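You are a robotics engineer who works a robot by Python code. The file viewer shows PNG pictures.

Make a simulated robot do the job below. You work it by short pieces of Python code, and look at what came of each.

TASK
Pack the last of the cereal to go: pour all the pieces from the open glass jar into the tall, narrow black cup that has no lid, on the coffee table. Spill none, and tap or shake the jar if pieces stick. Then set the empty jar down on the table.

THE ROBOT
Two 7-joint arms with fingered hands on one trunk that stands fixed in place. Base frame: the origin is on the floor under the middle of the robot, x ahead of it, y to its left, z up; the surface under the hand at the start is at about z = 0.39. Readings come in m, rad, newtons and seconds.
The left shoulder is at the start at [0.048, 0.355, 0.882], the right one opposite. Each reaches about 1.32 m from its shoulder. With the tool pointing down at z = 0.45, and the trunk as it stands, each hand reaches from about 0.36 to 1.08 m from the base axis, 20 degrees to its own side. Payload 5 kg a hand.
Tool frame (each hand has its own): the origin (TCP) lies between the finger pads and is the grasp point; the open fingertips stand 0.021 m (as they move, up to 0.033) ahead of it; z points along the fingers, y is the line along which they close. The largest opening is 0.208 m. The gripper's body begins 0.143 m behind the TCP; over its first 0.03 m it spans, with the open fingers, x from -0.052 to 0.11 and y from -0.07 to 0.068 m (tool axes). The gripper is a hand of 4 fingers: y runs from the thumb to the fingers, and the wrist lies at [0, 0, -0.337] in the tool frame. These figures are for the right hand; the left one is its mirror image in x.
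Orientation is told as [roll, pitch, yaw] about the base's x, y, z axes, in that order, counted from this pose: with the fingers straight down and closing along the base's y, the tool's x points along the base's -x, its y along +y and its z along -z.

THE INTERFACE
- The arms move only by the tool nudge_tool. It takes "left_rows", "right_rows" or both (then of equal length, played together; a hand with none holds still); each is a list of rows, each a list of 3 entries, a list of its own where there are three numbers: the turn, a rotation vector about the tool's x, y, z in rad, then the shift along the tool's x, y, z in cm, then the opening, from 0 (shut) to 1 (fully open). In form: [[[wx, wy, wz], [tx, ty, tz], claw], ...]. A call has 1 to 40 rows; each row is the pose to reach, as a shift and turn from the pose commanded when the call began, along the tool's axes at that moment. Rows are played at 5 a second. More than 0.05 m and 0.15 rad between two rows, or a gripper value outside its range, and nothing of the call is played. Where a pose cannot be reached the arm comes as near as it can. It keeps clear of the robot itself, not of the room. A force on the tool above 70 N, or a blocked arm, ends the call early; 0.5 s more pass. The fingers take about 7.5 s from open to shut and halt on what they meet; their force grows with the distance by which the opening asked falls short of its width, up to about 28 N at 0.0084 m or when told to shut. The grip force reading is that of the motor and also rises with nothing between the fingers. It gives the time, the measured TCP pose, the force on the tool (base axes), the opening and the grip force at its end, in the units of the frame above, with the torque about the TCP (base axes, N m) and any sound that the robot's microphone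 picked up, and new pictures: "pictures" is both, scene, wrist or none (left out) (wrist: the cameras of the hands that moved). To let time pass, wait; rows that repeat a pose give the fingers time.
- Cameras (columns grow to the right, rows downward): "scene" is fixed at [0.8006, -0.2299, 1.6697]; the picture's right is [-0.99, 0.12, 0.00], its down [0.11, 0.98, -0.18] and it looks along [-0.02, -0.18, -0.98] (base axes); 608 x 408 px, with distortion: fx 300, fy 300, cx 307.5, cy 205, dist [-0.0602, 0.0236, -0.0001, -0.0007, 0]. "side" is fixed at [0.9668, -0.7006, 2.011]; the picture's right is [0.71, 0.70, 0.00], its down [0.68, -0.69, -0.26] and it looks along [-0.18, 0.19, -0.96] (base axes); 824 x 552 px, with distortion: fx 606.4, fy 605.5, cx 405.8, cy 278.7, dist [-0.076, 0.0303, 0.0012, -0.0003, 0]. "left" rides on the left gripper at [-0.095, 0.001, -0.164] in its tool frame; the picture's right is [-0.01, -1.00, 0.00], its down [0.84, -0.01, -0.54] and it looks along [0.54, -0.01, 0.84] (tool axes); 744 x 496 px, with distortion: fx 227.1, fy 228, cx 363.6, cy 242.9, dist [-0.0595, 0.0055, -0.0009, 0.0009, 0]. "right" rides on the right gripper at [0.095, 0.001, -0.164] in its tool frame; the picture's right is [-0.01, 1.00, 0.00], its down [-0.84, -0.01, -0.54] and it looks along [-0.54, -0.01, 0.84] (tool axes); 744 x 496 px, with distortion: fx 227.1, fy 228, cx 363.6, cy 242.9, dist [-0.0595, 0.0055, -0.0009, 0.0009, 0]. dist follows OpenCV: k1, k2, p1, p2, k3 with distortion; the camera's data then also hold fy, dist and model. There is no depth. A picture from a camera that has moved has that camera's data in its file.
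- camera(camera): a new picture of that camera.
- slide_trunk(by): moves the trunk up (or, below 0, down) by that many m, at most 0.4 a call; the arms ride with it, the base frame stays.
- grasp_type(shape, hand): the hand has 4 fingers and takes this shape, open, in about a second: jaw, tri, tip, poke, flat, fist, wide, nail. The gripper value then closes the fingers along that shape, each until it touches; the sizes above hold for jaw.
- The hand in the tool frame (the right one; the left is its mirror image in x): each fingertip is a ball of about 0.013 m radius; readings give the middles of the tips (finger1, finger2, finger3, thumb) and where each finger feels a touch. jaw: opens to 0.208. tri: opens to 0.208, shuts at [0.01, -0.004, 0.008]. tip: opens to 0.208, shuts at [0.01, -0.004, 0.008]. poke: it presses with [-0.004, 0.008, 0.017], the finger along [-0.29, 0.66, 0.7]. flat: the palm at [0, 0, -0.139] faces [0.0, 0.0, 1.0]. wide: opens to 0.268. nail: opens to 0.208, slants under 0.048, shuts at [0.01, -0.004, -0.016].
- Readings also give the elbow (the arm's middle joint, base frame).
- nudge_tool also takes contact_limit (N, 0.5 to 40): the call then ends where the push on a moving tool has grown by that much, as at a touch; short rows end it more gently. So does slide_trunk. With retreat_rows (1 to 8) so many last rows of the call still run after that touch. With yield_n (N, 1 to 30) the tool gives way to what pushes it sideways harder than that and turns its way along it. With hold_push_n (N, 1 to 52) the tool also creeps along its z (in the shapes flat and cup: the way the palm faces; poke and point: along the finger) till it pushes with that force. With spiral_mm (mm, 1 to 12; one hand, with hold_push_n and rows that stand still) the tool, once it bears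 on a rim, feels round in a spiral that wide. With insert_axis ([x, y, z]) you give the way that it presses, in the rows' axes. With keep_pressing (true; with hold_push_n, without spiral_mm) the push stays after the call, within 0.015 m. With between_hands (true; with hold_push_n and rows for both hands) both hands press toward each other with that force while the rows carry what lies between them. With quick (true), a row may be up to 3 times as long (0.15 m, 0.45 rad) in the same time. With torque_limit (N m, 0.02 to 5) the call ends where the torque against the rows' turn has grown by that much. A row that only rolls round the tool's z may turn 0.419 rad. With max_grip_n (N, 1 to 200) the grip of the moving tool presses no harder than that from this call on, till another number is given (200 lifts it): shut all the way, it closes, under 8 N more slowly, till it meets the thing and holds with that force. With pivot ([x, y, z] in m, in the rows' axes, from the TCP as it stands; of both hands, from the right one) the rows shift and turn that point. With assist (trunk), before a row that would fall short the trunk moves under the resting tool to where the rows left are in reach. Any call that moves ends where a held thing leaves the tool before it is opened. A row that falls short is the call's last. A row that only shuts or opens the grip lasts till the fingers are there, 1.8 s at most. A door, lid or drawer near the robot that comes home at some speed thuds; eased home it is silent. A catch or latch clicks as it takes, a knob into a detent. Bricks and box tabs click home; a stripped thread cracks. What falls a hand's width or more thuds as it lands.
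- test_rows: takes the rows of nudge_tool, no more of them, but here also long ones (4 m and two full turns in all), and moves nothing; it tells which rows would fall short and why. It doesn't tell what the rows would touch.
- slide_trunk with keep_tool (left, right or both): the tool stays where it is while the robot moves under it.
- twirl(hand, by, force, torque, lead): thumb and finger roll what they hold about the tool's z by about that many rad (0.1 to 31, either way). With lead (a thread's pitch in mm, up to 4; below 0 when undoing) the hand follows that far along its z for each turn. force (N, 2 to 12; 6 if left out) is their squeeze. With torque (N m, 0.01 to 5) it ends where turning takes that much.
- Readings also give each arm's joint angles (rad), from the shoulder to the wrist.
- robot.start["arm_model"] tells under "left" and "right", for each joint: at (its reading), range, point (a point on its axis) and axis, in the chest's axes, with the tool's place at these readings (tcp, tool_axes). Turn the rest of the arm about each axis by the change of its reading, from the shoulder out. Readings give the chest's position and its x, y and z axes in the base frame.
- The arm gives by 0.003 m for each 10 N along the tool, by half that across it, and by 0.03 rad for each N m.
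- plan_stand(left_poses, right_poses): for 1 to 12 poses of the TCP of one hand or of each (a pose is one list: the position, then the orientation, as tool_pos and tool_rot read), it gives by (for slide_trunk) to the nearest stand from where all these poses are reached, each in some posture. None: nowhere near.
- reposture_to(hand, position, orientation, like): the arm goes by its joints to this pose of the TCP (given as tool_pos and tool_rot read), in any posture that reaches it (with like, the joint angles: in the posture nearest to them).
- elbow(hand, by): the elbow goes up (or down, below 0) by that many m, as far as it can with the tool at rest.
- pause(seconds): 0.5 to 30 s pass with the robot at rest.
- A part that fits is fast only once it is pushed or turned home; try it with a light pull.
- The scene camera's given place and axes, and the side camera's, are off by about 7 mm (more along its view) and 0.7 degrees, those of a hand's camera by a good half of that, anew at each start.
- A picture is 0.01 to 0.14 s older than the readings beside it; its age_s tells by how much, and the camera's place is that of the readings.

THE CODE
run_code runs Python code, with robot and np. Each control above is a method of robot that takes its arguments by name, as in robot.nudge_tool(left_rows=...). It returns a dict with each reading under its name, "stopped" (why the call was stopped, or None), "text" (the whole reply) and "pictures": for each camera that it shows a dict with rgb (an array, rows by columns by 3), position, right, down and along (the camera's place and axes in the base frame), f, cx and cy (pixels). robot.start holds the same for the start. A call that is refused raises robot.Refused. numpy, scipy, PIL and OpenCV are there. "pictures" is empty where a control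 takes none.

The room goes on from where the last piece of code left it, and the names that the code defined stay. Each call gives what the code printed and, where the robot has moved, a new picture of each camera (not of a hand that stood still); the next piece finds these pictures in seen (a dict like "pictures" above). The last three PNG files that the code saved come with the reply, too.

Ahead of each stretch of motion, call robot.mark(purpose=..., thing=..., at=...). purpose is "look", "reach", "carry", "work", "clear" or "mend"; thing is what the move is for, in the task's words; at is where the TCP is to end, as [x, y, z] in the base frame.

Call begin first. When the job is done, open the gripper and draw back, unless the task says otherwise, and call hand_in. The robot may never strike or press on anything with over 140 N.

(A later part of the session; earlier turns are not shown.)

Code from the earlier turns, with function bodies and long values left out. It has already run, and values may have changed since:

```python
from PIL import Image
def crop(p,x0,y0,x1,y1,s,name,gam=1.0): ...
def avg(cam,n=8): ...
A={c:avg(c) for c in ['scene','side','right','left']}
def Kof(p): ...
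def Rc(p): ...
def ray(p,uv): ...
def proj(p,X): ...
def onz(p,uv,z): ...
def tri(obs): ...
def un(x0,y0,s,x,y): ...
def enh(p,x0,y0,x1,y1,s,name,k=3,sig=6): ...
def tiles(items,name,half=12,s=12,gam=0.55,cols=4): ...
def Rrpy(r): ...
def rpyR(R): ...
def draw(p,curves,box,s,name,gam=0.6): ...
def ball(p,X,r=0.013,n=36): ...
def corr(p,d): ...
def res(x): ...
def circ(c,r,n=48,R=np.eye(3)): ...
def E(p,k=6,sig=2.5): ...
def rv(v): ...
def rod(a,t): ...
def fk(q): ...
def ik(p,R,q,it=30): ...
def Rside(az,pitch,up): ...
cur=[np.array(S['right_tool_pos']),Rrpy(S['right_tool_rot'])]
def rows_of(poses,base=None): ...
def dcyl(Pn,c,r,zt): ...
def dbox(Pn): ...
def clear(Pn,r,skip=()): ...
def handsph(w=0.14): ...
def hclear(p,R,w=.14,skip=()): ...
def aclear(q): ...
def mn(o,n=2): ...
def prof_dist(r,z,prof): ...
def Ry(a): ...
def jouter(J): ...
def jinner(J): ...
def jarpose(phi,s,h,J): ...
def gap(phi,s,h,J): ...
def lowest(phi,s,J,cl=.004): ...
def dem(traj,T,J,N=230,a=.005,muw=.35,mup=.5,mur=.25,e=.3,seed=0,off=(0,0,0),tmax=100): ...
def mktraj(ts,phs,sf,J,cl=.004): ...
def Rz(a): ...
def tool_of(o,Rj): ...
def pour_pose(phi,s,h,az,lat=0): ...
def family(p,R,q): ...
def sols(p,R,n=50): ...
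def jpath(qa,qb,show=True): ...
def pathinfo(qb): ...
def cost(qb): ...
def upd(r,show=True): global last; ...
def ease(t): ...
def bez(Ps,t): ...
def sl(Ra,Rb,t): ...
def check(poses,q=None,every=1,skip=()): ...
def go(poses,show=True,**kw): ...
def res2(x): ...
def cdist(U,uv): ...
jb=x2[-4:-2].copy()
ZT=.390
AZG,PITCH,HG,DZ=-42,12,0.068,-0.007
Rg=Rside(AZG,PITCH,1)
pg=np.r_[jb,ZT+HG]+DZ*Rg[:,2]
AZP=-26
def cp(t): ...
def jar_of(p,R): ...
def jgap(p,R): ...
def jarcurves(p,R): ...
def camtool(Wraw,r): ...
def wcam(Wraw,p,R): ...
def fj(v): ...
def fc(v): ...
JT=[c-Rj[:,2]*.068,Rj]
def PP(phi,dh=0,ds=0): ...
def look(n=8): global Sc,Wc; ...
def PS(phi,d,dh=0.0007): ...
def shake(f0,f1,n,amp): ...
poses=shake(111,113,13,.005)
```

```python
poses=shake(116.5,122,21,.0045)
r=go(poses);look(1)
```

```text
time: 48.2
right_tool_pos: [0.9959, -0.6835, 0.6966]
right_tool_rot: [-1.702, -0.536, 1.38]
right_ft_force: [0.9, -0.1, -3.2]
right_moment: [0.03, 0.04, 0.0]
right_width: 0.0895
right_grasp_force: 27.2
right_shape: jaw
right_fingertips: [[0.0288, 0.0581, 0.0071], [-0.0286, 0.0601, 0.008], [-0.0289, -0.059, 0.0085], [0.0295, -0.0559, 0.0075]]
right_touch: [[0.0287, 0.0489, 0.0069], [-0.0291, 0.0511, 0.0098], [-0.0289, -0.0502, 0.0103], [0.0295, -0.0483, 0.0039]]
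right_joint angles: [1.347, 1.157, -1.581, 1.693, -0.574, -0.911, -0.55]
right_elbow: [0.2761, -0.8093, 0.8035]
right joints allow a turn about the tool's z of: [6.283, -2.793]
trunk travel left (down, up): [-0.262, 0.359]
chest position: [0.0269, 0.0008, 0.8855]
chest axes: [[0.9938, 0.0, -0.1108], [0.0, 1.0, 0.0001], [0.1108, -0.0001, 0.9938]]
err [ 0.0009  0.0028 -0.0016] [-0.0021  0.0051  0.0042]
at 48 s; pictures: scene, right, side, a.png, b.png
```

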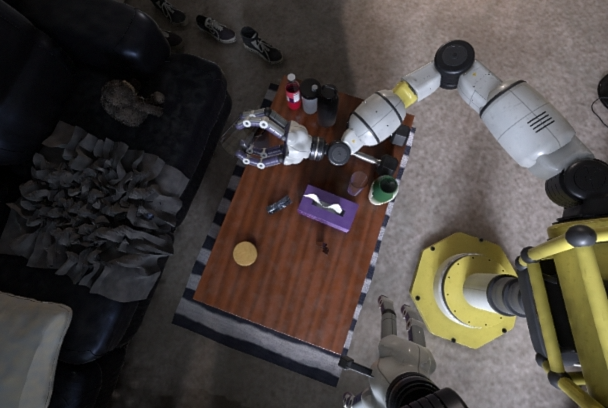

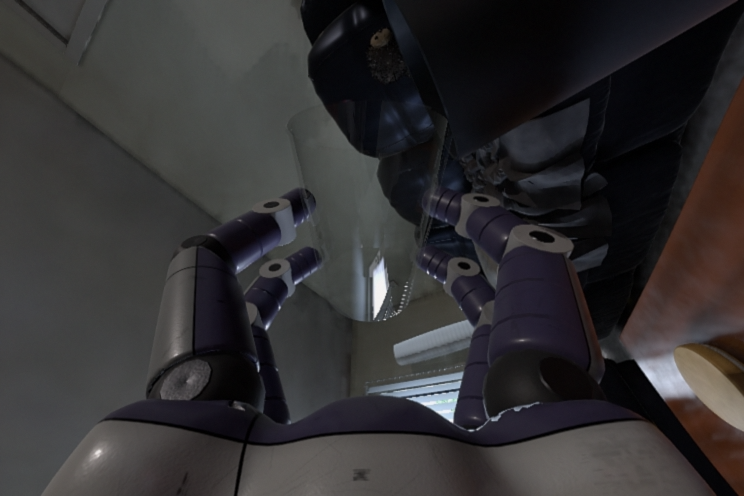

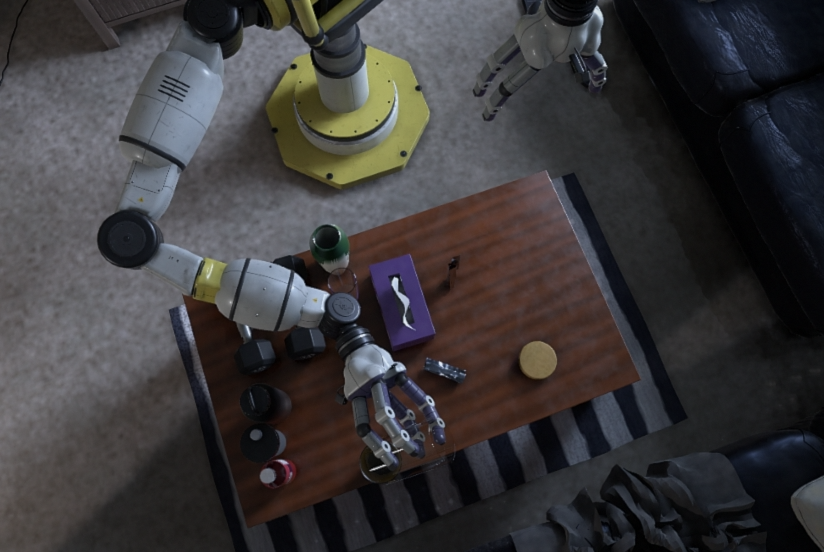

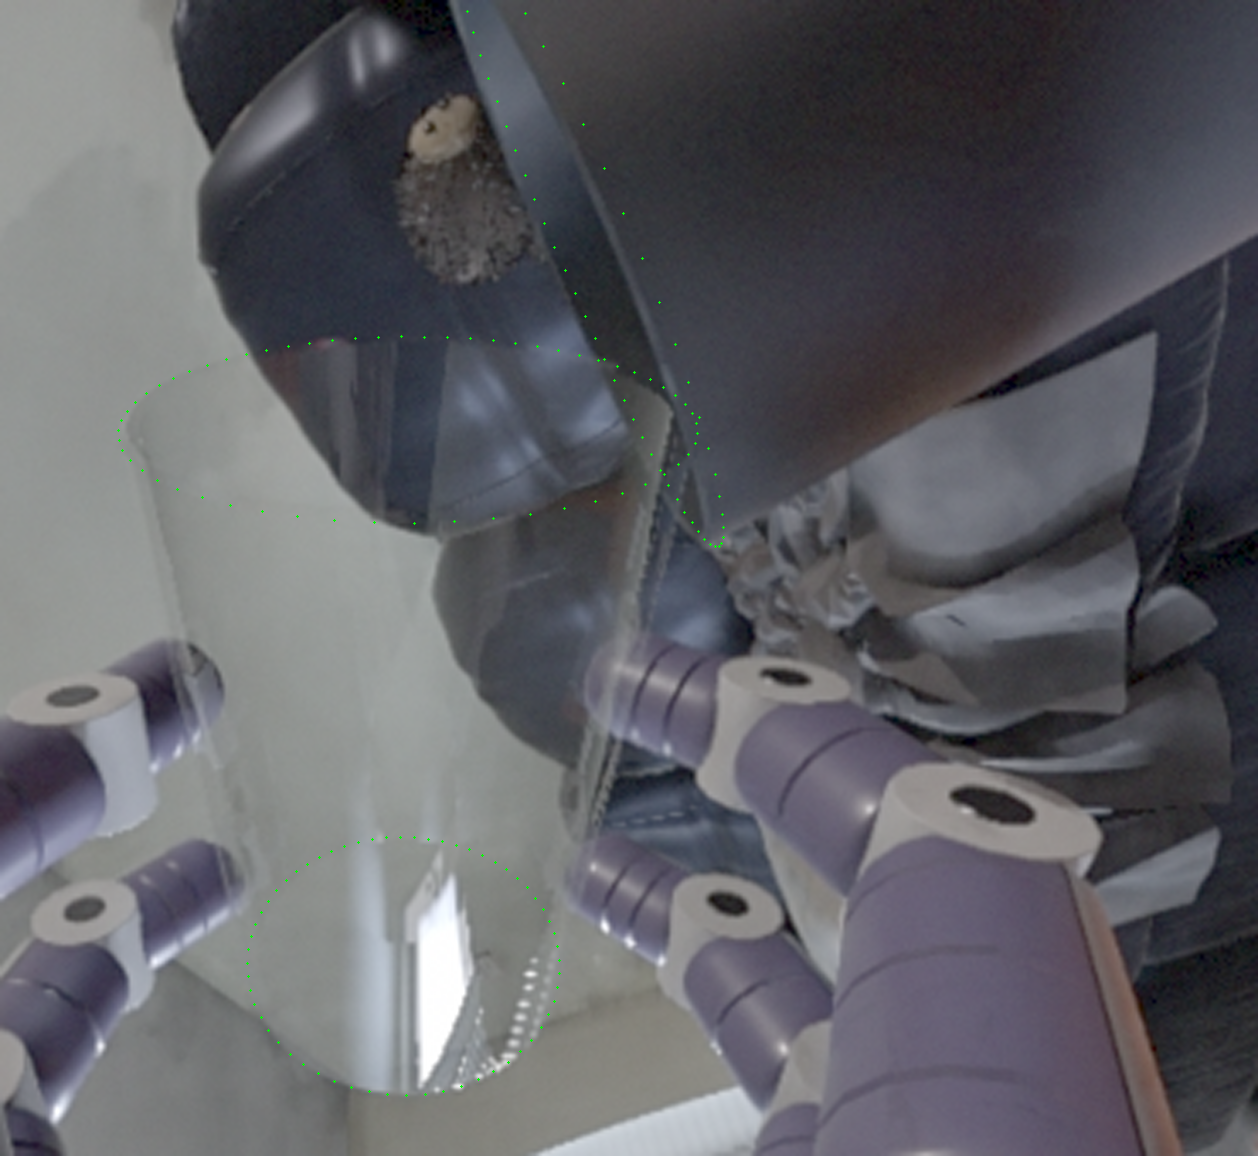

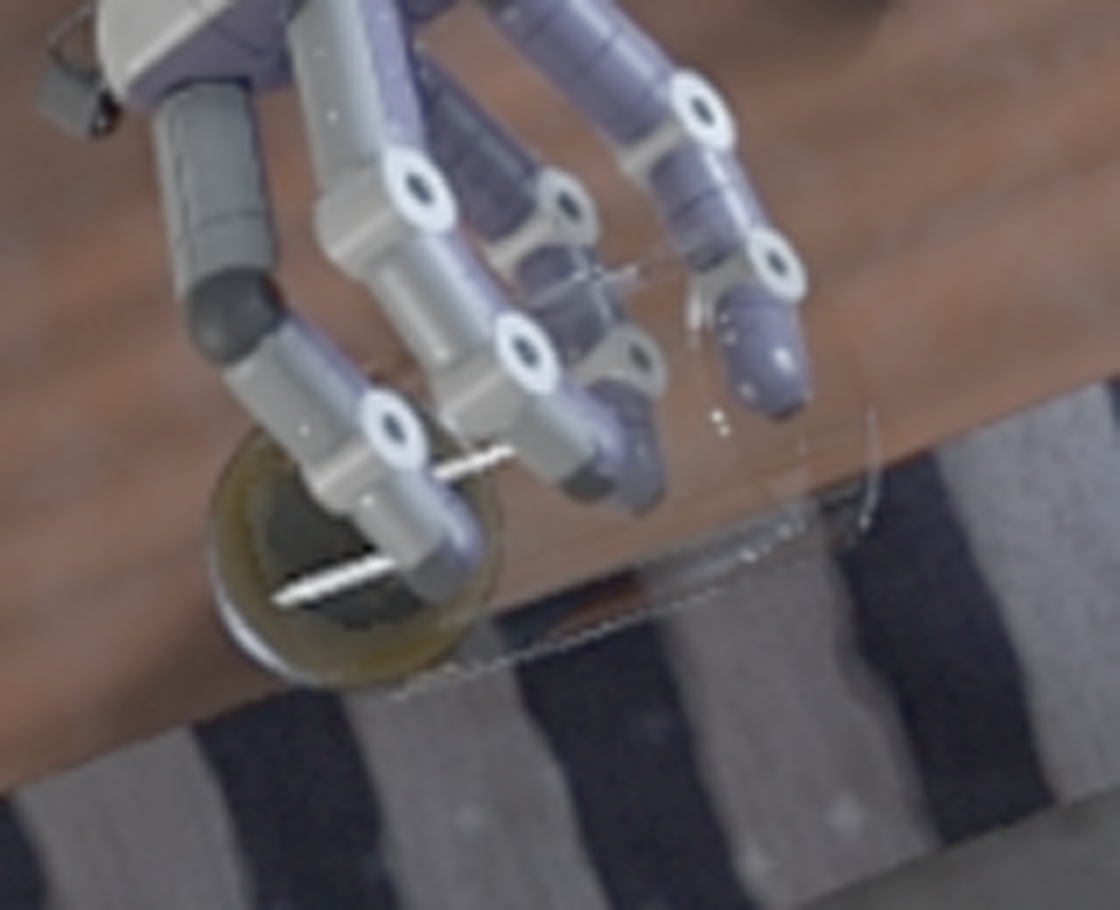

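```python
W7=wcam(avg('right',12),*cur);_=draw(W7,[],(270,80,480,335),4.5,'a.png',.55)
S7=avg('side',8)
Image.fromarray(np.vstack([draw(S7,[],(230,370,560,552),3.6,None,.5),draw(A['side'],[],(230,370,560,552),3.6,None,.5)])).save('b.png')
pD,RD=tool_of(np.r_[jb,ZT],Rz(AZG-90));RD=sl(RD,Rg,.4);print(pD,pg)
pH=pD+[0,0,.008];pS,RS=cur[0].copy(),cur[1].copy()
n=32
def cb(t):
    u=ease(t);p=bez([pS,pS+[.025,.06,.07],pD+[.07,-.2,.25],pD+[0,0,.24],pD+[0,0,.11],pH],u)
    az=AZP+(AZG-AZP)*ease(np.clip((u-.2)/.6,0,1));w=np.clip((t-.06)/.66,0,1);phi=122*(1-(.5*w+.5*ease(w)))
    return p,sl(Rz(az-90)@Ry(np.radians(phi))@JT[1].T,RD,np.clip((t-.75)/.15,0,1)),0
poses=[cb(t) for t in np.arange(1,n+1)/n]
check(poses,skip=('jar',));print([round(jgap(p,R),3) for p,R,g in poses[:12]])
print([round(float(jarcurves(p,R)[0][:,2].min()),3) for p,R,g in poses[14:]])
print(robot.test_rows(right_rows=rows_of(poses))['text'])
```

```text
[ 0.9419 -0.268   0.4612] [ 0.9415 -0.2673  0.4595]
0 [ 0.995 -0.685  0.699] 0.001 0.0 [ 1.35  1.15 -1.58  1.69 -0.58 -0.91 -0.55] 0.0 [ 0.27 -0.81  0.8 ] [('cup', 0.023)] [('glass', 0.071)]
1 [ 0.996 -0.683  0.702] 0.004 0.0 [ 1.35  1.15 -1.58  1.69 -0.57 -0.91 -0.56] 0.0 [ 0.27 -0.81  0.8 ] [('cup', 0.026)] [('glass', 0.073)]
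2 [ 0.998 -0.678  0.706] 0.006 0.06 [ 1.37  1.15 -1.59  1.7  -0.55 -0.91 -0.63] 0.0 [ 0.28 -0.81  0.81] [('cup', 0.028)] [('glass', 0.08)]
3 [ 1.    -0.672  0.711] 0.008 0.07 [ 1.4   1.15 -1.61  1.71 -0.51 -0.9  -0.72] 0.0 [ 0.28 -0.81  0.81] [('cup', 0.031)] [('glass', 0.087)]
4 [ 1.002 -0.663  0.716] 0.011 0.08 [ 1.43  1.15 -1.62  1.72 -0.47 -0.9  -0.83] 0.0 [ 0.28 -0.8   0.82] [('cup', 0.036)] [('glass', 0.096)]
5 [ 1.004 -0.651  0.721] 0.013 0.09 [ 1.46  1.15 -1.64  1.74 -0.42 -0.9  -0.96] 0.0 [ 0.28 -0.8   0.83] [('cup', 0.043)] [('glass', 0.104)]
6 [ 1.005 -0.636  0.725] 0.015 0.1 [ 1.49  1.14 -1.67  1.76 -0.37 -0.91 -1.09] 0.0 [ 0.29 -0.8   0.83] [('cup', 0.053)] [('glass', 0.113)]
7 [ 1.006 -0.618  0.728] 0.018 0.11 [ 1.53  1.12 -1.69  1.78 -0.31 -0.93 -1.23] 0.0 [ 0.3  -0.8   0.84] [('cup', 0.065)] [('glass', 0.122)]
8 [ 1.006 -0.597  0.729] 0.021 0.12 [ 1.57  1.1  -1.72  1.8  -0.25 -0.96 -1.38] 0.0 [ 0.31 -0.79  0.85] [('cup', 0.079)] [('vase', 0.125)]
9 [ 1.005 -0.573  0.728] 0.024 0.12 [ 1.6   1.07 -1.75  1.82 -0.2  -1.01 -1.52] 0.0 [ 0.32 -0.78  0.86] [('cup', 0.096)] [('vase', 0.125)]
10 [ 1.002 -0.547  0.726] 0.027 0.12 [ 1.64  1.03 -1.78  1.84 -0.14 -1.07 -1.66] 0.0 [ 0.34 -0.77  0.86] [('cup', 0.116)] [('vase', 0.125)]
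11 [ 0.999 -0.518  0.722] 0.029 0.13 [ 1.67  0.98 -1.81  1.86 -0.08 -1.16 -1.79] 0.0 [ 0.36 -0.76  0.87] [('tissue', 0.137)] [('vase', 0.125)]
12 [ 0.995 -0.488  0.716] 0.031 0.13 [ 1.69  0.92 -1.84  1.87 -0.03 -1.26 -1.91] 0.0 [ 0.39 -0.74  0.88] [('tissue', 0.134)] [('vase', 0.127)]
13 [ 0.99  -0.458  0.708] 0.032 0.13 [ 1.71  0.84 -1.86  1.87  0.03 -1.36 -2.02] 0.0 [ 0.41 -0.71  0.88] [('tissue', 0.132)] [('vase', 0.129)]
14 [ 0.984 -0.428  0.699] 0.032 0.13 [ 1.72  0.76 -1.88  1.86  0.08 -1.46 -2.11] 0.0 [ 0.44 -0.68  0.89] [('tissue', 0.129)] [('vase', 0.132)]
15 [ 0.978 -0.4    0.687] 0.031 0.12 [ 1.73  0.68 -1.9   1.83  0.14 -1.56 -2.2 ] 0.0 [ 0.47 -0.65  0.89] [('left', 0.123)] [('left', 0.123)]
16 [ 0.971 -0.373  0.674] 0.03 0.12 [ 1.73  0.6  -1.92  1.8   0.19 -1.64 -2.27] 0.0 [ 0.49 -0.61  0.89] [('left', 0.11)] [('left', 0.11)]
17 [ 0.965 -0.349  0.659] 0.029 0.11 [ 1.72  0.52 -1.93  1.76  0.24 -1.71 -2.34] 0.0 [ 0.51 -0.58  0.89] [('left', 0.11)] [('left', 0.11)]
18 [ 0.96  -0.328  0.643] 0.027 0.1 [ 1.71  0.45 -1.95  1.71  0.29 -1.77 -2.4 ] 0.0 [ 0.52 -0.54  0.88] [('orn2', 0.117)] [('left', 0.115)]
19 [ 0.955 -0.311  0.625] 0.025 0.1 [ 1.7   0.39 -1.96  1.66  0.33 -1.81 -2.46] 0.0 [ 0.53 -0.52  0.88] [('orn2', 0.104)] [('left', 0.103)]
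20 [ 0.951 -0.297  0.607] 0.023 0.08 [ 1.68  0.34 -1.98  1.61  0.36 -1.84 -2.51] 0.0 [ 0.54 -0.49  0.87] [('orn2', 0.091)] [('left', 0.099)]
21 [ 0.948 -0.287  0.588] 0.022 0.07 [ 1.66  0.29 -2.    1.57  0.38 -1.85 -2.55] 0.0 [ 0.54 -0.47  0.86] [('orn2', 0.079)] [('left', 0.103)]
22 [ 0.946 -0.279  0.569] 0.02 0.06 [ 1.65  0.26 -2.01  1.54  0.39 -1.86 -2.58] 0.0 [ 0.55 -0.45  0.85] [('orn2', 0.067)] [('left', 0.11)]
23 [ 0.944 -0.274  0.551] 0.019 0.0 [ 1.62  0.25 -2.02  1.51  0.38 -1.86 -2.57] 0.0 [ 0.55 -0.45  0.84] [('orn2', 0.054)] [('left', 0.118)]
24 [ 0.943 -0.271  0.534] 0.018 0.0 [ 1.6   0.23 -2.03  1.49  0.37 -1.85 -2.55] 0.0 [ 0.55 -0.44  0.83] [('orn2', 0.043)] [('left', 0.128)]
25 [ 0.942 -0.269  0.518] 0.016 0.0 [ 1.58  0.22 -2.04  1.47  0.36 -1.84 -2.54] 0.0 [ 0.55 -0.44  0.82] [('orn2', 0.036)] [('orn2', 0.122)]
26 [ 0.942 -0.268  0.503] 0.014 0.0 [ 1.56  0.22 -2.04  1.45  0.36 -1.84 -2.53] 0.0 [ 0.55 -0.43  0.81] [('orn2', 0.032)] [('orn2', 0.112)]
27 [ 0.942 -0.268  0.491] 0.012 0.0 [ 1.55  0.21 -2.05  1.44  0.35 -1.83 -2.52] 0.0 [ 0.55 -0.43  0.8 ] [('orn2', 0.031)] [('orn2', 0.104)]
28 [ 0.942 -0.268  0.482] 0.01 0.0 [ 1.54  0.2  -2.06  1.42  0.34 -1.83 -2.51] 0.0 [ 0.54 -0.42  0.79] [('orn2', 0.031)] [('table', 0.095)]
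29 [ 0.942 -0.268  0.475] 0.007 0.0 [ 1.53  0.2  -2.06  1.41  0.34 -1.82 -2.51] 0.0 [ 0.54 -0.42  0.79] [('orn2', 0.031)] [('table', 0.088)]
30 [ 0.942 -0.268  0.471] 0.004 0.0 [ 1.52  0.2  -2.06  1.41  0.34 -1.82 -2.51] 0.0 [ 0.54 -0.42  0.79] [('orn2', 0.031)] [('table', 0.084)]
31 [ 0.942 -0.268  0.469] 0.001 0.0 [ 1.52  0.2  -2.06  1.41  0.34 -1.82 -2.51] 0.0 [ 0.54 -0.42  0.79] [('orn2', 0.031)] [('table', 0.082)]
[np.float64(0.005), np.float64(0.006), np.float64(0.012), np.float64(0.019), np.float64(0.028), np.float64(0.038), np.float64(0.049), np.float64(0.062), np.float64(0.077), np.float64(0.095), np.float64(0.116), np.float64(0.14)]
[0.615, 0.603, 0.59, 0.577, 0.563, 0.548, 0.533, 0.517, 0.501, 0.483, 0.465, 0.449, 0.435, 0.423, 0.413, 0.406, 0.402, 0.401]
every row is in reach
right fingertips at the last pose, as now bent (base frame): [[0.914, -0.32, 0.496], [0.903, -0.314, 0.439], [0.982, -0.226, 0.439], [0.99, -0.236, 0.497]]
at 48 s; pictures: scene, side, a.png, b.png
```

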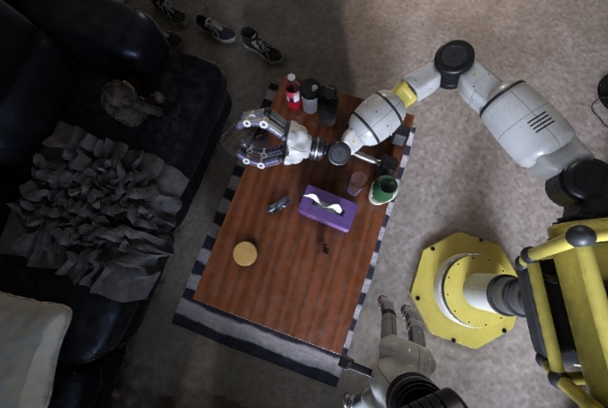

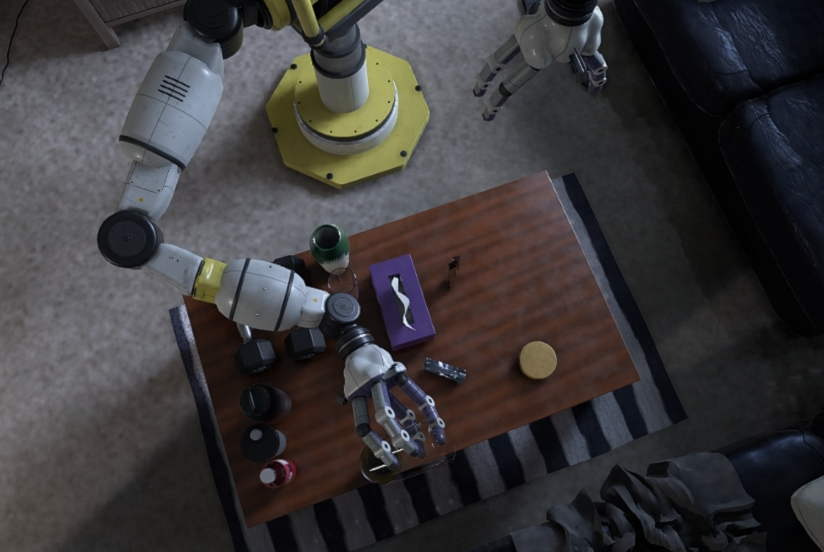

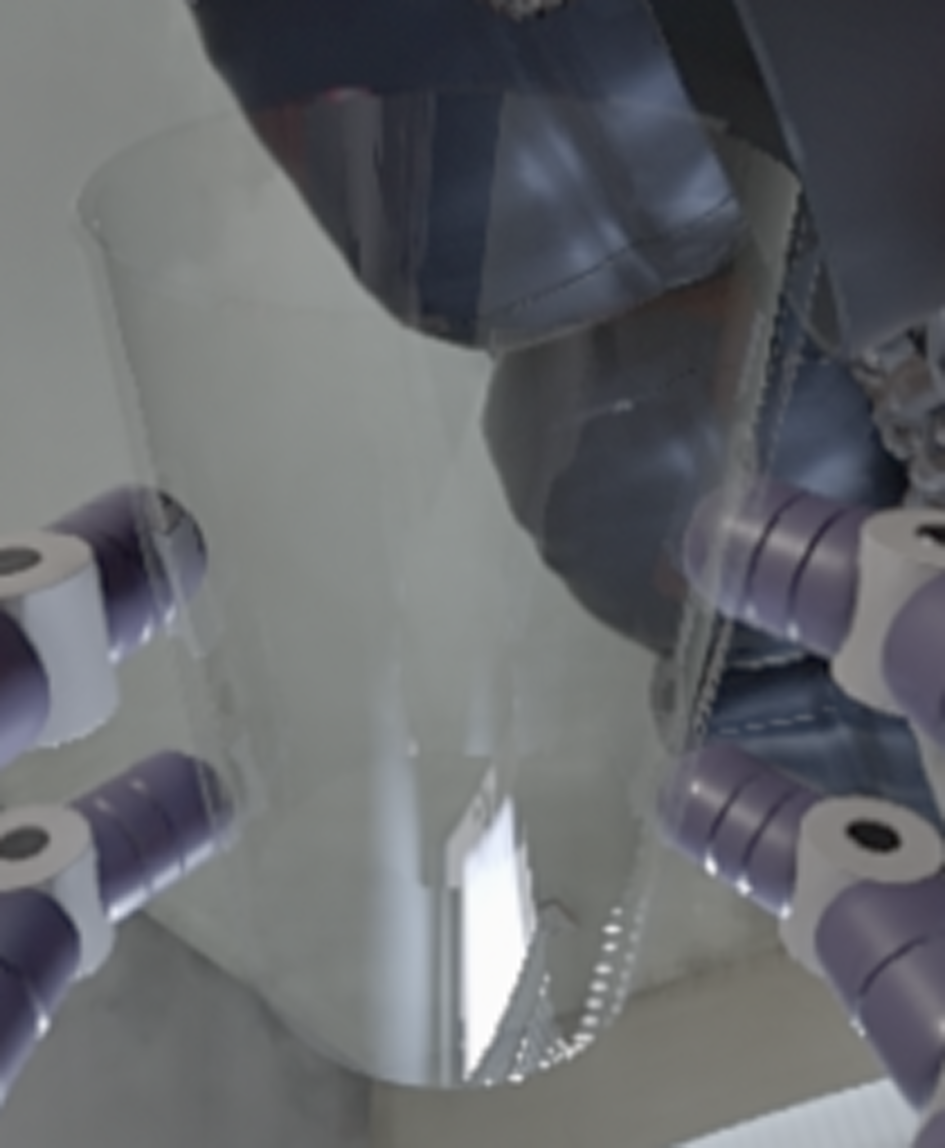

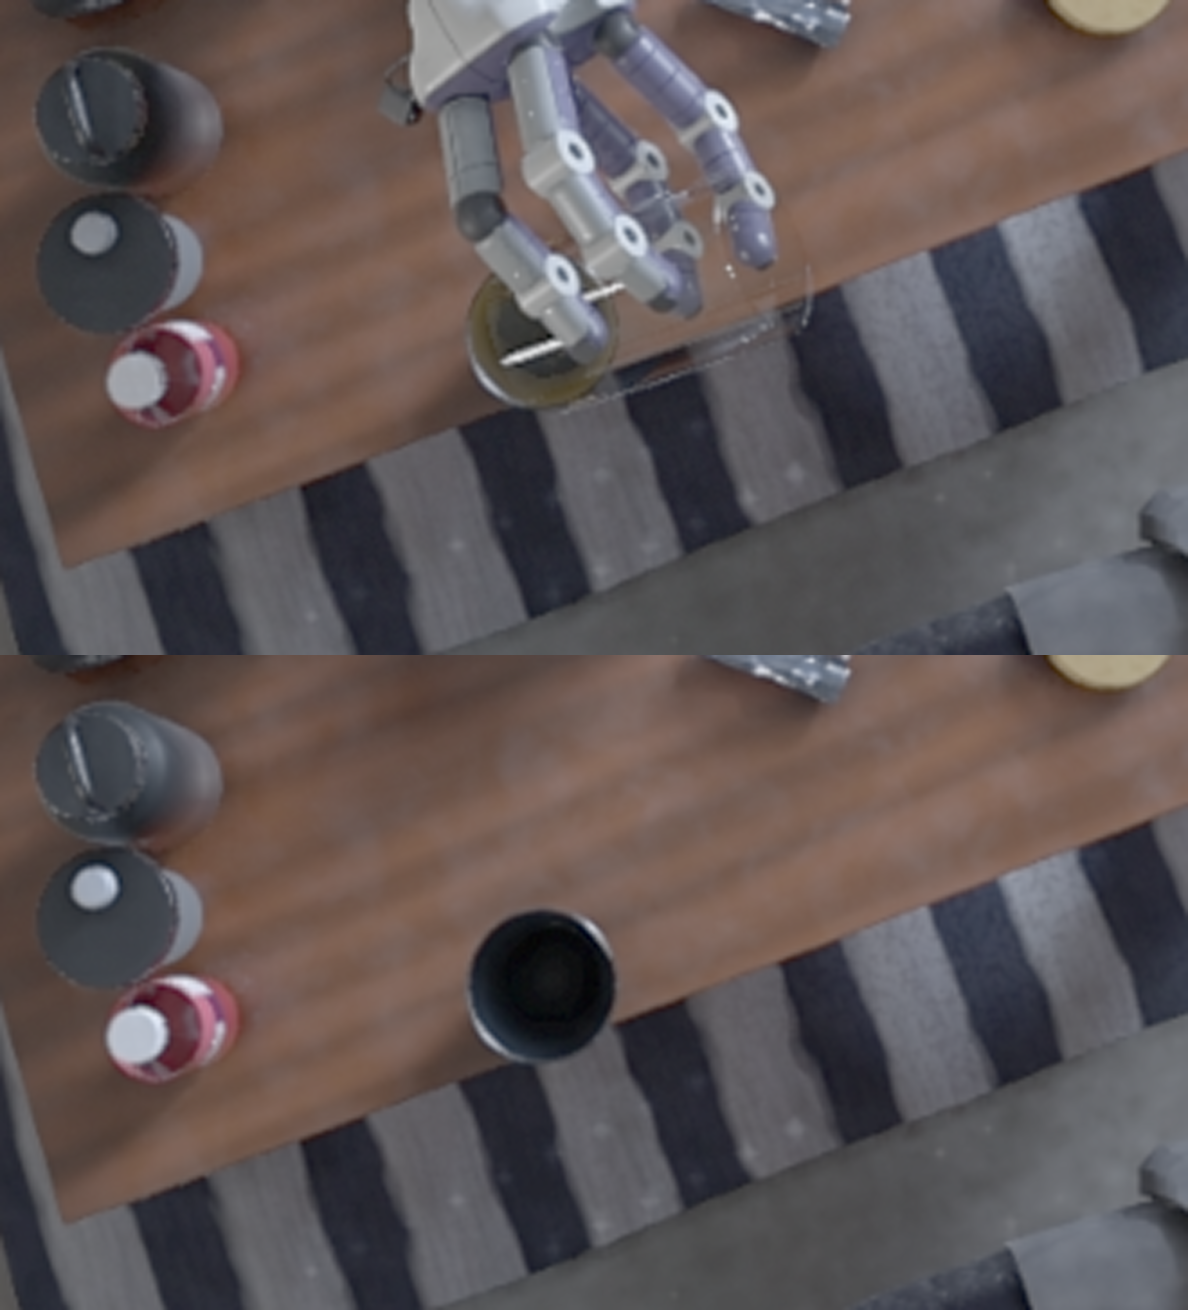

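```python
robot.mark(purpose='carry',thing='empty glass jar',at=pD.tolist())
r=go(poses)
if not r['stopped']:
    r=go([(pD+[0,0,z],RD,0) for z in (.0055,.003,.001,-.001,-.0025)],contact_limit=4)
```

```text
time: 55.1
right_tool_pos: [0.9422, -0.2683, 0.4694]
right_tool_rot: [-0.009, 1.349, 2.4]
right_ft_force: [0.0, -0.7, -3.4]
right_moment: [0.02, 0.03, -0.01]
right_width: 0.0895
right_grasp_force: 28.0
right_shape: jaw
right_fingertips: [[0.0288, 0.0581, 0.0071], [-0.0286, 0.0601, 0.008], [-0.0289, -0.059, 0.0085], [0.0285, -0.0557, 0.0082]]
right_touch: [[0.0284, 0.0486, 0.0063], [-0.0292, 0.05, 0.0094], [-0.0289, -0.0489, 0.0104], [0.0286, -0.0479, 0.0041]]
right_joint angles: [1.52, 0.197, -2.058, 1.408, 0.335, -1.819, -2.503]
right_elbow: [0.5449, -0.4235, 0.7818]
right joints allow a turn about the tool's z of: [6.283, -0.698]
trunk travel left (down, up): [-0.262, 0.359]
chest position: [0.0287, -0.0006, 0.8852]
chest axes: [[0.9939, 0.0, -0.1103], [0.0, 1.0, 0.0001], [0.1103, -0.0001, 0.9939]]
err [ 0.0003 -0.0003  0.0002] [ 0.0058 -0.0002  0.0002]
time: 56.4
right_tool_pos: [0.9421, -0.2694, 0.4601]
right_tool_rot: [-0.004, 1.355, 2.402]
right_ft_force: [0.6, 0.2, -1.4]
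right_moment: [-0.1, 0.06, 0.02]
right_width: 0.0895
right_grasp_force: 28.4
right_shape: jaw
right_fingertips: [[0.0288, 0.0581, 0.0071], [-0.0286, 0.0601, 0.008], [-0.0289, -0.059, 0.0085], [0.0285, -0.0557, 0.0082]]
right_touch: [[0.0285, 0.0496, 0.006], [-0.0291, 0.051, 0.01], [-0.0294, -0.0488, 0.0098], [0.0288, -0.0481, 0.0043]]
right_joint angles: [1.518, 0.188, -2.075, 1.396, 0.344, -1.81, -2.489]
right_elbow: [0.5466, -0.4169, 0.7836]
right joints allow a turn about the tool's z of: [6.283, -0.698]
trunk travel left (down, up): [-0.262, 0.359]
chest position: [0.0278, 0.0001, 0.8841]
chest axes: [[0.9938, 0.0, -0.1107], [0.0, 1.0, 0.0], [0.1107, 0.0, 0.9938]]
err [ 0.0002 -0.0014  0.0014] [ 0.0009 -0.0039 -0.0027]
at 56 s; pictures: scene, right, side
```

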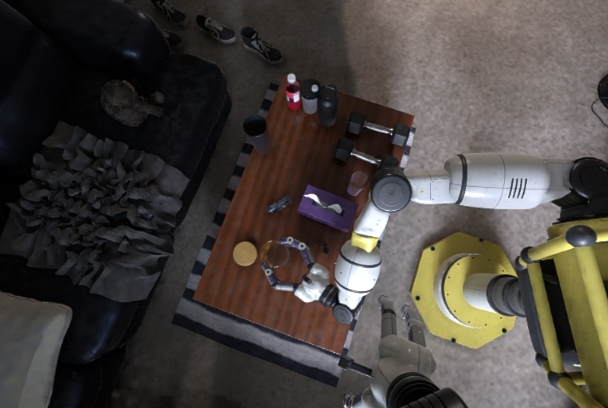

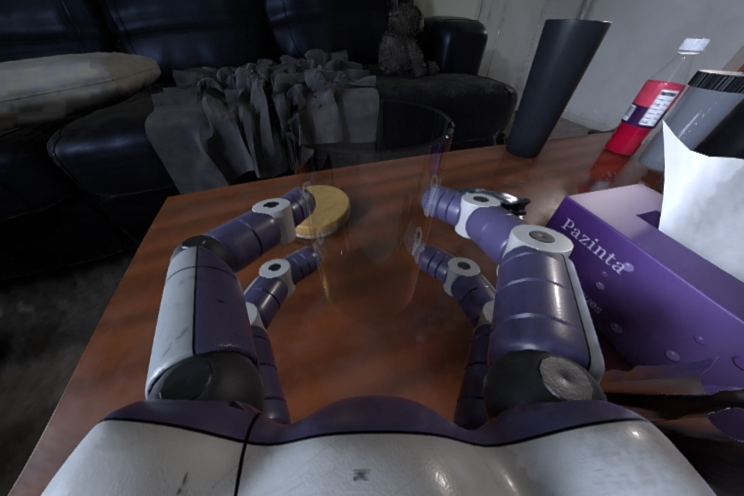

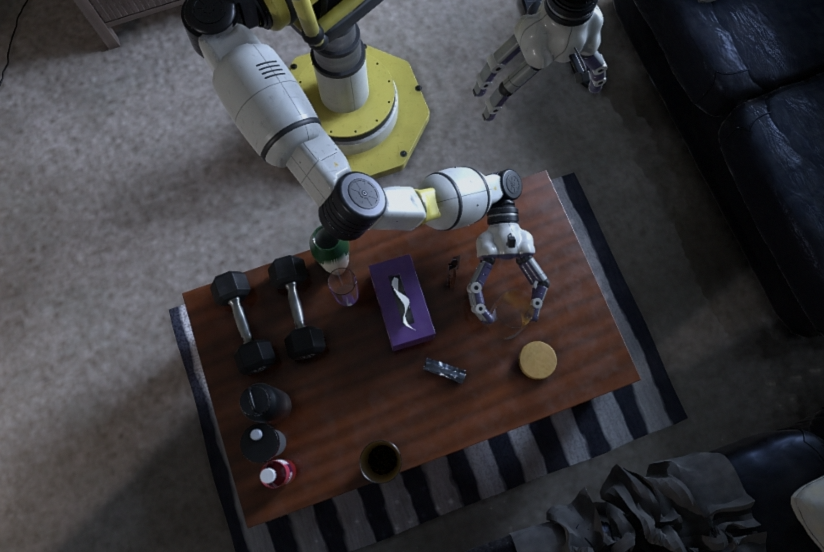

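```python
pS,RS=cur[0].copy(),cur[1].copy();pF=np.array([.865,-.225,.645]);RF=Rside(-30,18,1)
n=13
poses=[(bez([pS,pS+[-.008,.007,.04],pS+[-.04,.038,.10],pF],ease(t)),sl(RS,RF,ease(t)**1.5),.6+.15*min(1,t*1.4)) for t in np.arange(1,n+1)/n]
check(poses,every=2)
t=robot.test_rows(right_rows=rows_of(poses))['text'];print(t)
if 'every row' in t:
    robot.mark(purpose='clear',thing='empty glass jar',at=pF.tolist())
    r=go([(pS,RS,.6)],show=False);print(r['right_width'],r.get('right_touch'),r['right_ft_force'])
    if r['right_width']>.112: r=go(poses)
```

```text
0 [ 0.941 -0.268  0.461] 0.002 0.0 [ 1.52  0.19 -2.08  1.4   0.34 -1.81 -2.49] 0.0 [ 0.54 -0.42  0.78] [('jar', 0.014)] [('table', 0.074)]
2 [ 0.937 -0.264  0.476] 0.01 0.01 [ 1.54  0.2  -2.07  1.44  0.35 -1.82 -2.5 ] 0.0 [ 0.55 -0.42  0.79] [('jar', 0.017)] [('table', 0.09)]
4 [ 0.927 -0.255  0.505] 0.018 0.02 [ 1.58  0.22 -2.05  1.53  0.37 -1.85 -2.52] 0.0 [ 0.55 -0.44  0.82] [('orn1', 0.013)] [('vase', 0.123)]
6 [ 0.909 -0.243  0.545] 0.024 0.03 [ 1.64  0.26 -2.03  1.65  0.39 -1.87 -2.54] 0.0 [ 0.55 -0.45  0.85] [('orn2', 0.028)] [('left', 0.116)]
8 [ 0.889 -0.232  0.59 ] 0.025 0.03 [ 1.71  0.3  -2.    1.77  0.42 -1.88 -2.58] 0.0 [ 0.54 -0.47  0.88] [('jar', 0.051)] [('left', 0.086)]
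10 [ 0.872 -0.226  0.629] 0.019 0.02 [ 1.76  0.34 -1.97  1.87  0.45 -1.89 -2.61] 0.0 [ 0.54 -0.49  0.91] [('jar', 0.076)] [('left', 0.066)]
12 [ 0.865 -0.225  0.645] 0.005 0.01 [ 1.78  0.36 -1.96  1.91  0.46 -1.89 -2.62] 0.0 [ 0.54 -0.5   0.92] [('left', 0.086)] [('left', 0.061)]
every row is in reach
right fingertips at the last pose, as now bent (base frame): [[0.85, -0.283, 0.67], [0.834, -0.276, 0.615], [0.893, -0.174, 0.615], [0.907, -0.185, 0.67]]
0.1253 None [0.2, 0.2, -0.4]
time: 60.6
right_tool_pos: [0.8643, -0.2232, 0.6444]
right_tool_rot: [-0.004, 1.258, 2.615]
right_ft_force: [-1.3, 1.2, -0.5]
right_moment: [0.03, 0.0, 0.01]
right_width: 0.155
right_grasp_force: 0.0
right_shape: jaw
right_fingertips: [[0.0292, 0.0904, 0.0093], [-0.0291, 0.0909, 0.0088], [-0.0294, -0.089, 0.0091], [0.0291, -0.0901, 0.0089]]
right_joint angles: [1.88, 0.318, -2.063, 1.915, 0.557, -1.84, -2.524]
right_elbow: [0.5362, -0.479, 0.9574]
right joints allow a turn about the tool's z of: [6.283, -0.698]
trunk travel left (down, up): [-0.262, 0.359]
chest position: [0.0276, -0.0009, 0.8815]
chest axes: [[0.9937, 0.0, -0.1124], [0.0, 1.0, -0.0001], [0.1124, 0.0001, 0.9937]]
err [-0.0007  0.0018 -0.0006] [ 0.0004 -0.0018  0.0008]
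at 61 s; pictures: scene, right, side
```

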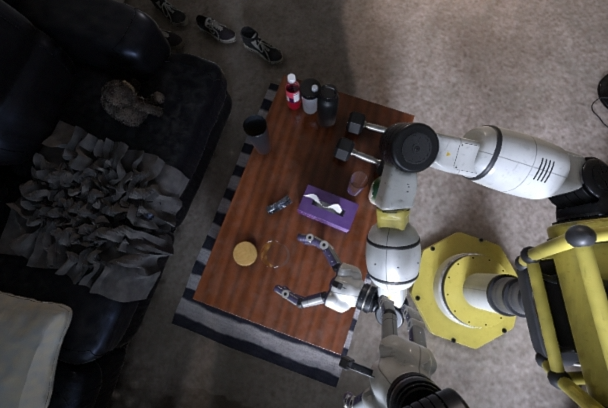

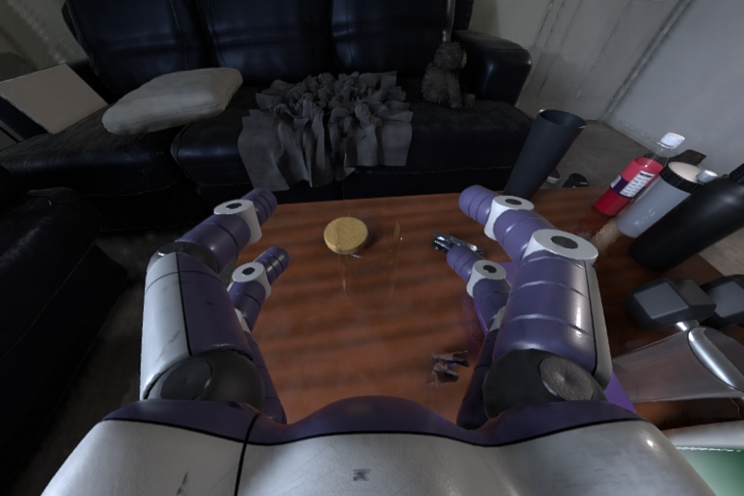

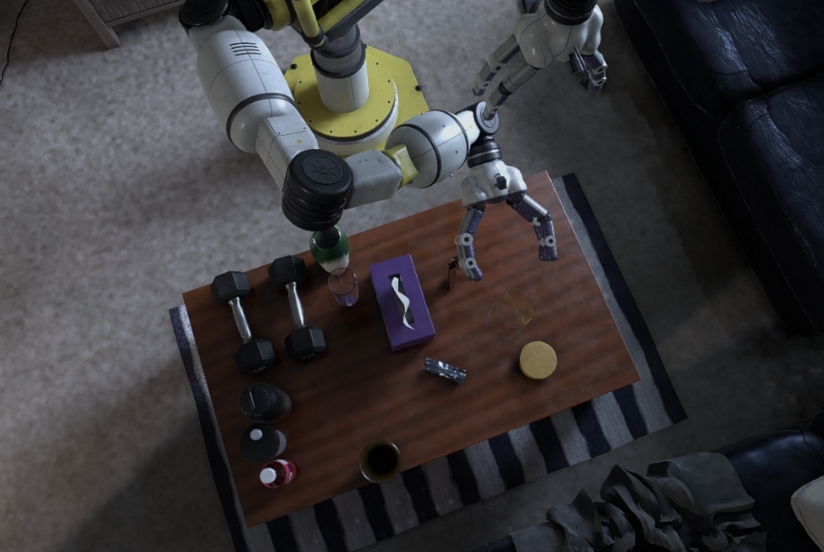

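```python
S9=avg('side',24);W9=wcam(avg('right',12),*cur);SC9=avg('scene',8)
_=draw(S9,[],(160,150,700,552),2.4,'a.png',.55)
q=dict(S9);q['rgb']=(S9['rgb']*7).clip(0,255);q2=dict(S9);q2['rgb']=(A['side']['rgb']*7).clip(0,255)
Image.fromarray(np.hstack([draw(q2,[],(355,437,405,487),9,None,.7),draw(q,[],(355,437,405,487),9,None,.7),draw(W9,[circ([*jb,ZT+z],.05,24) for z in (0.003,.164)],(325,215,415,305),5,None,.6)])).save('b.png')
Image.fromarray(np.hstack([draw(A['scene'],[],(150,30,370,330),3.2,None,.5),draw(SC9,[],(150,30,370,330),3.2,None,.5)])).save('c.png')
```

```text
at 61 s; pictures: a.png, b.png, c.png
```

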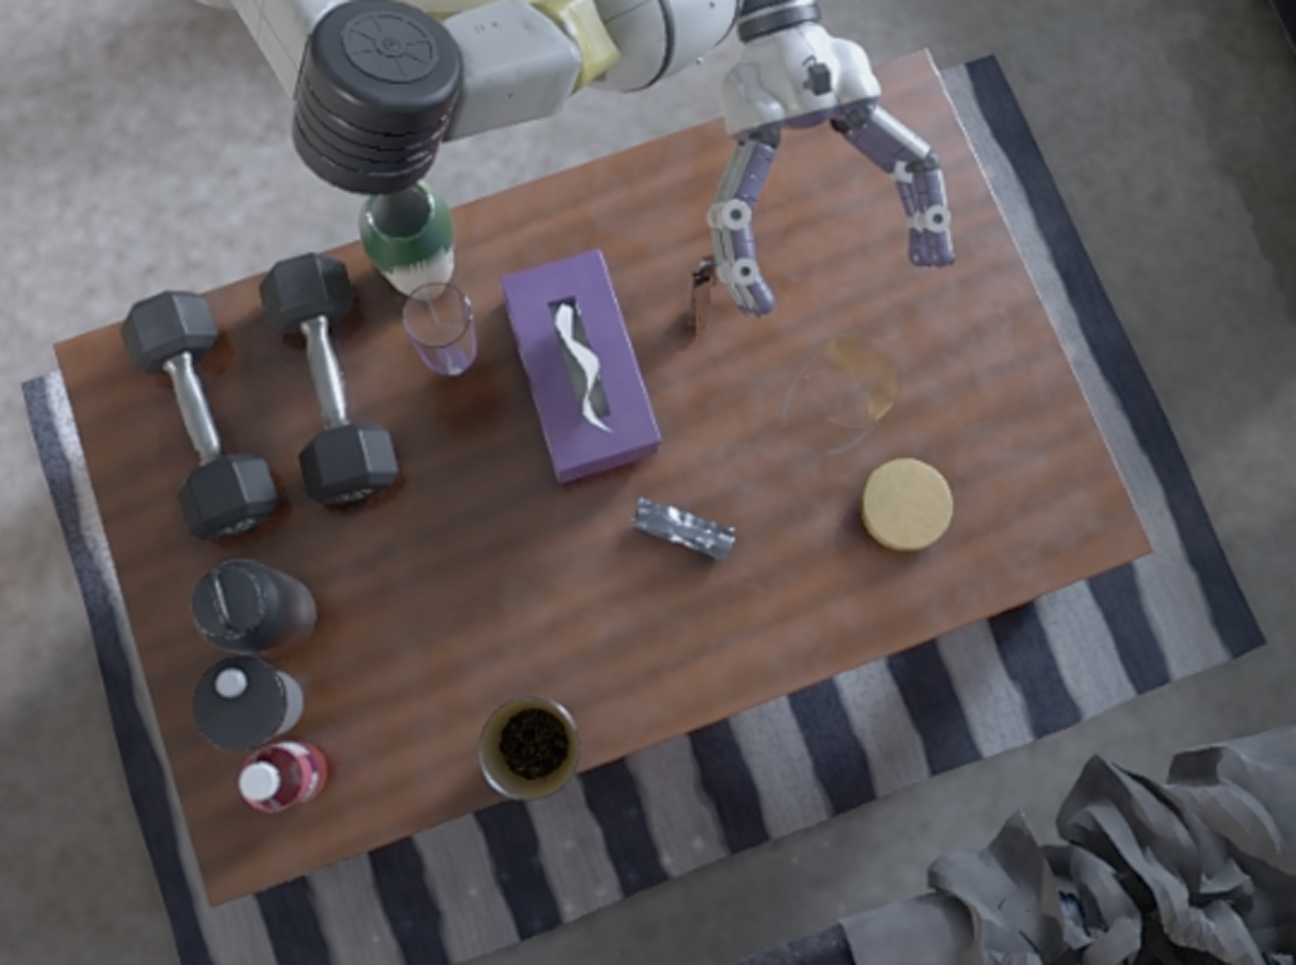

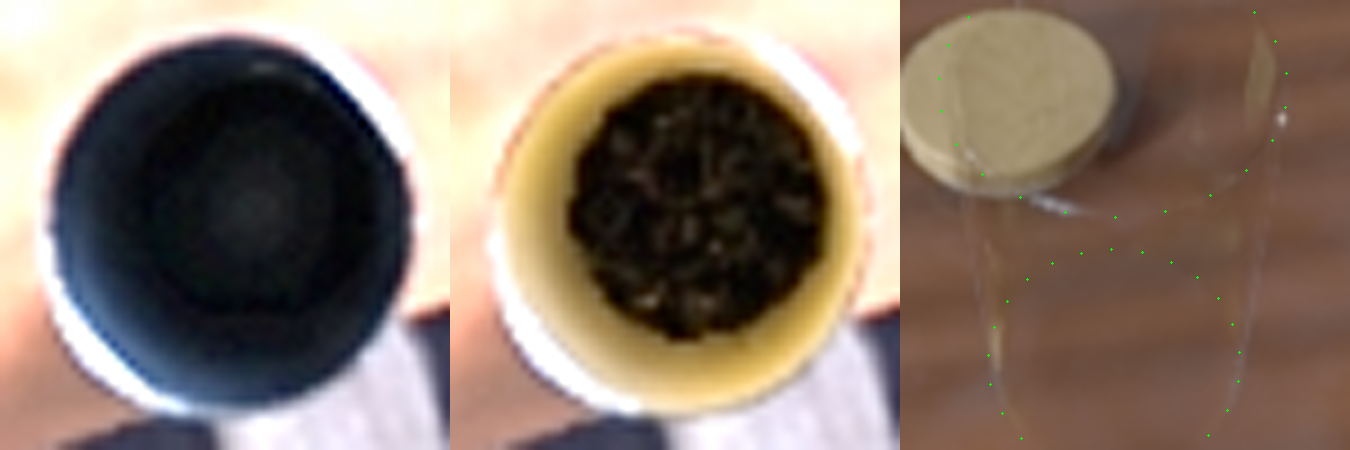

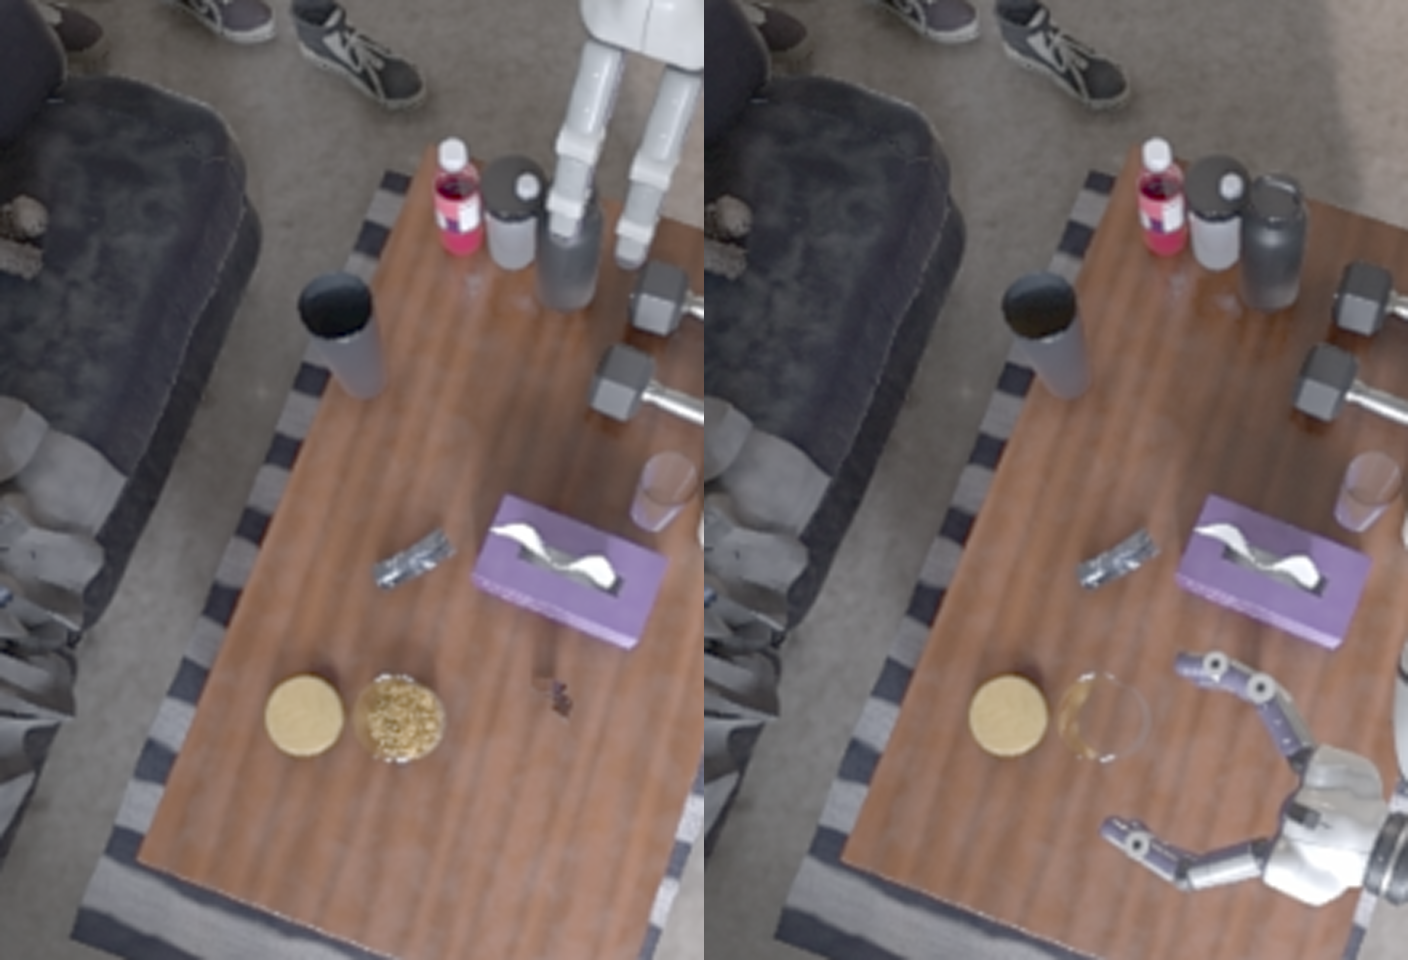

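Request:
hand_in()

```text
Handed in.
```

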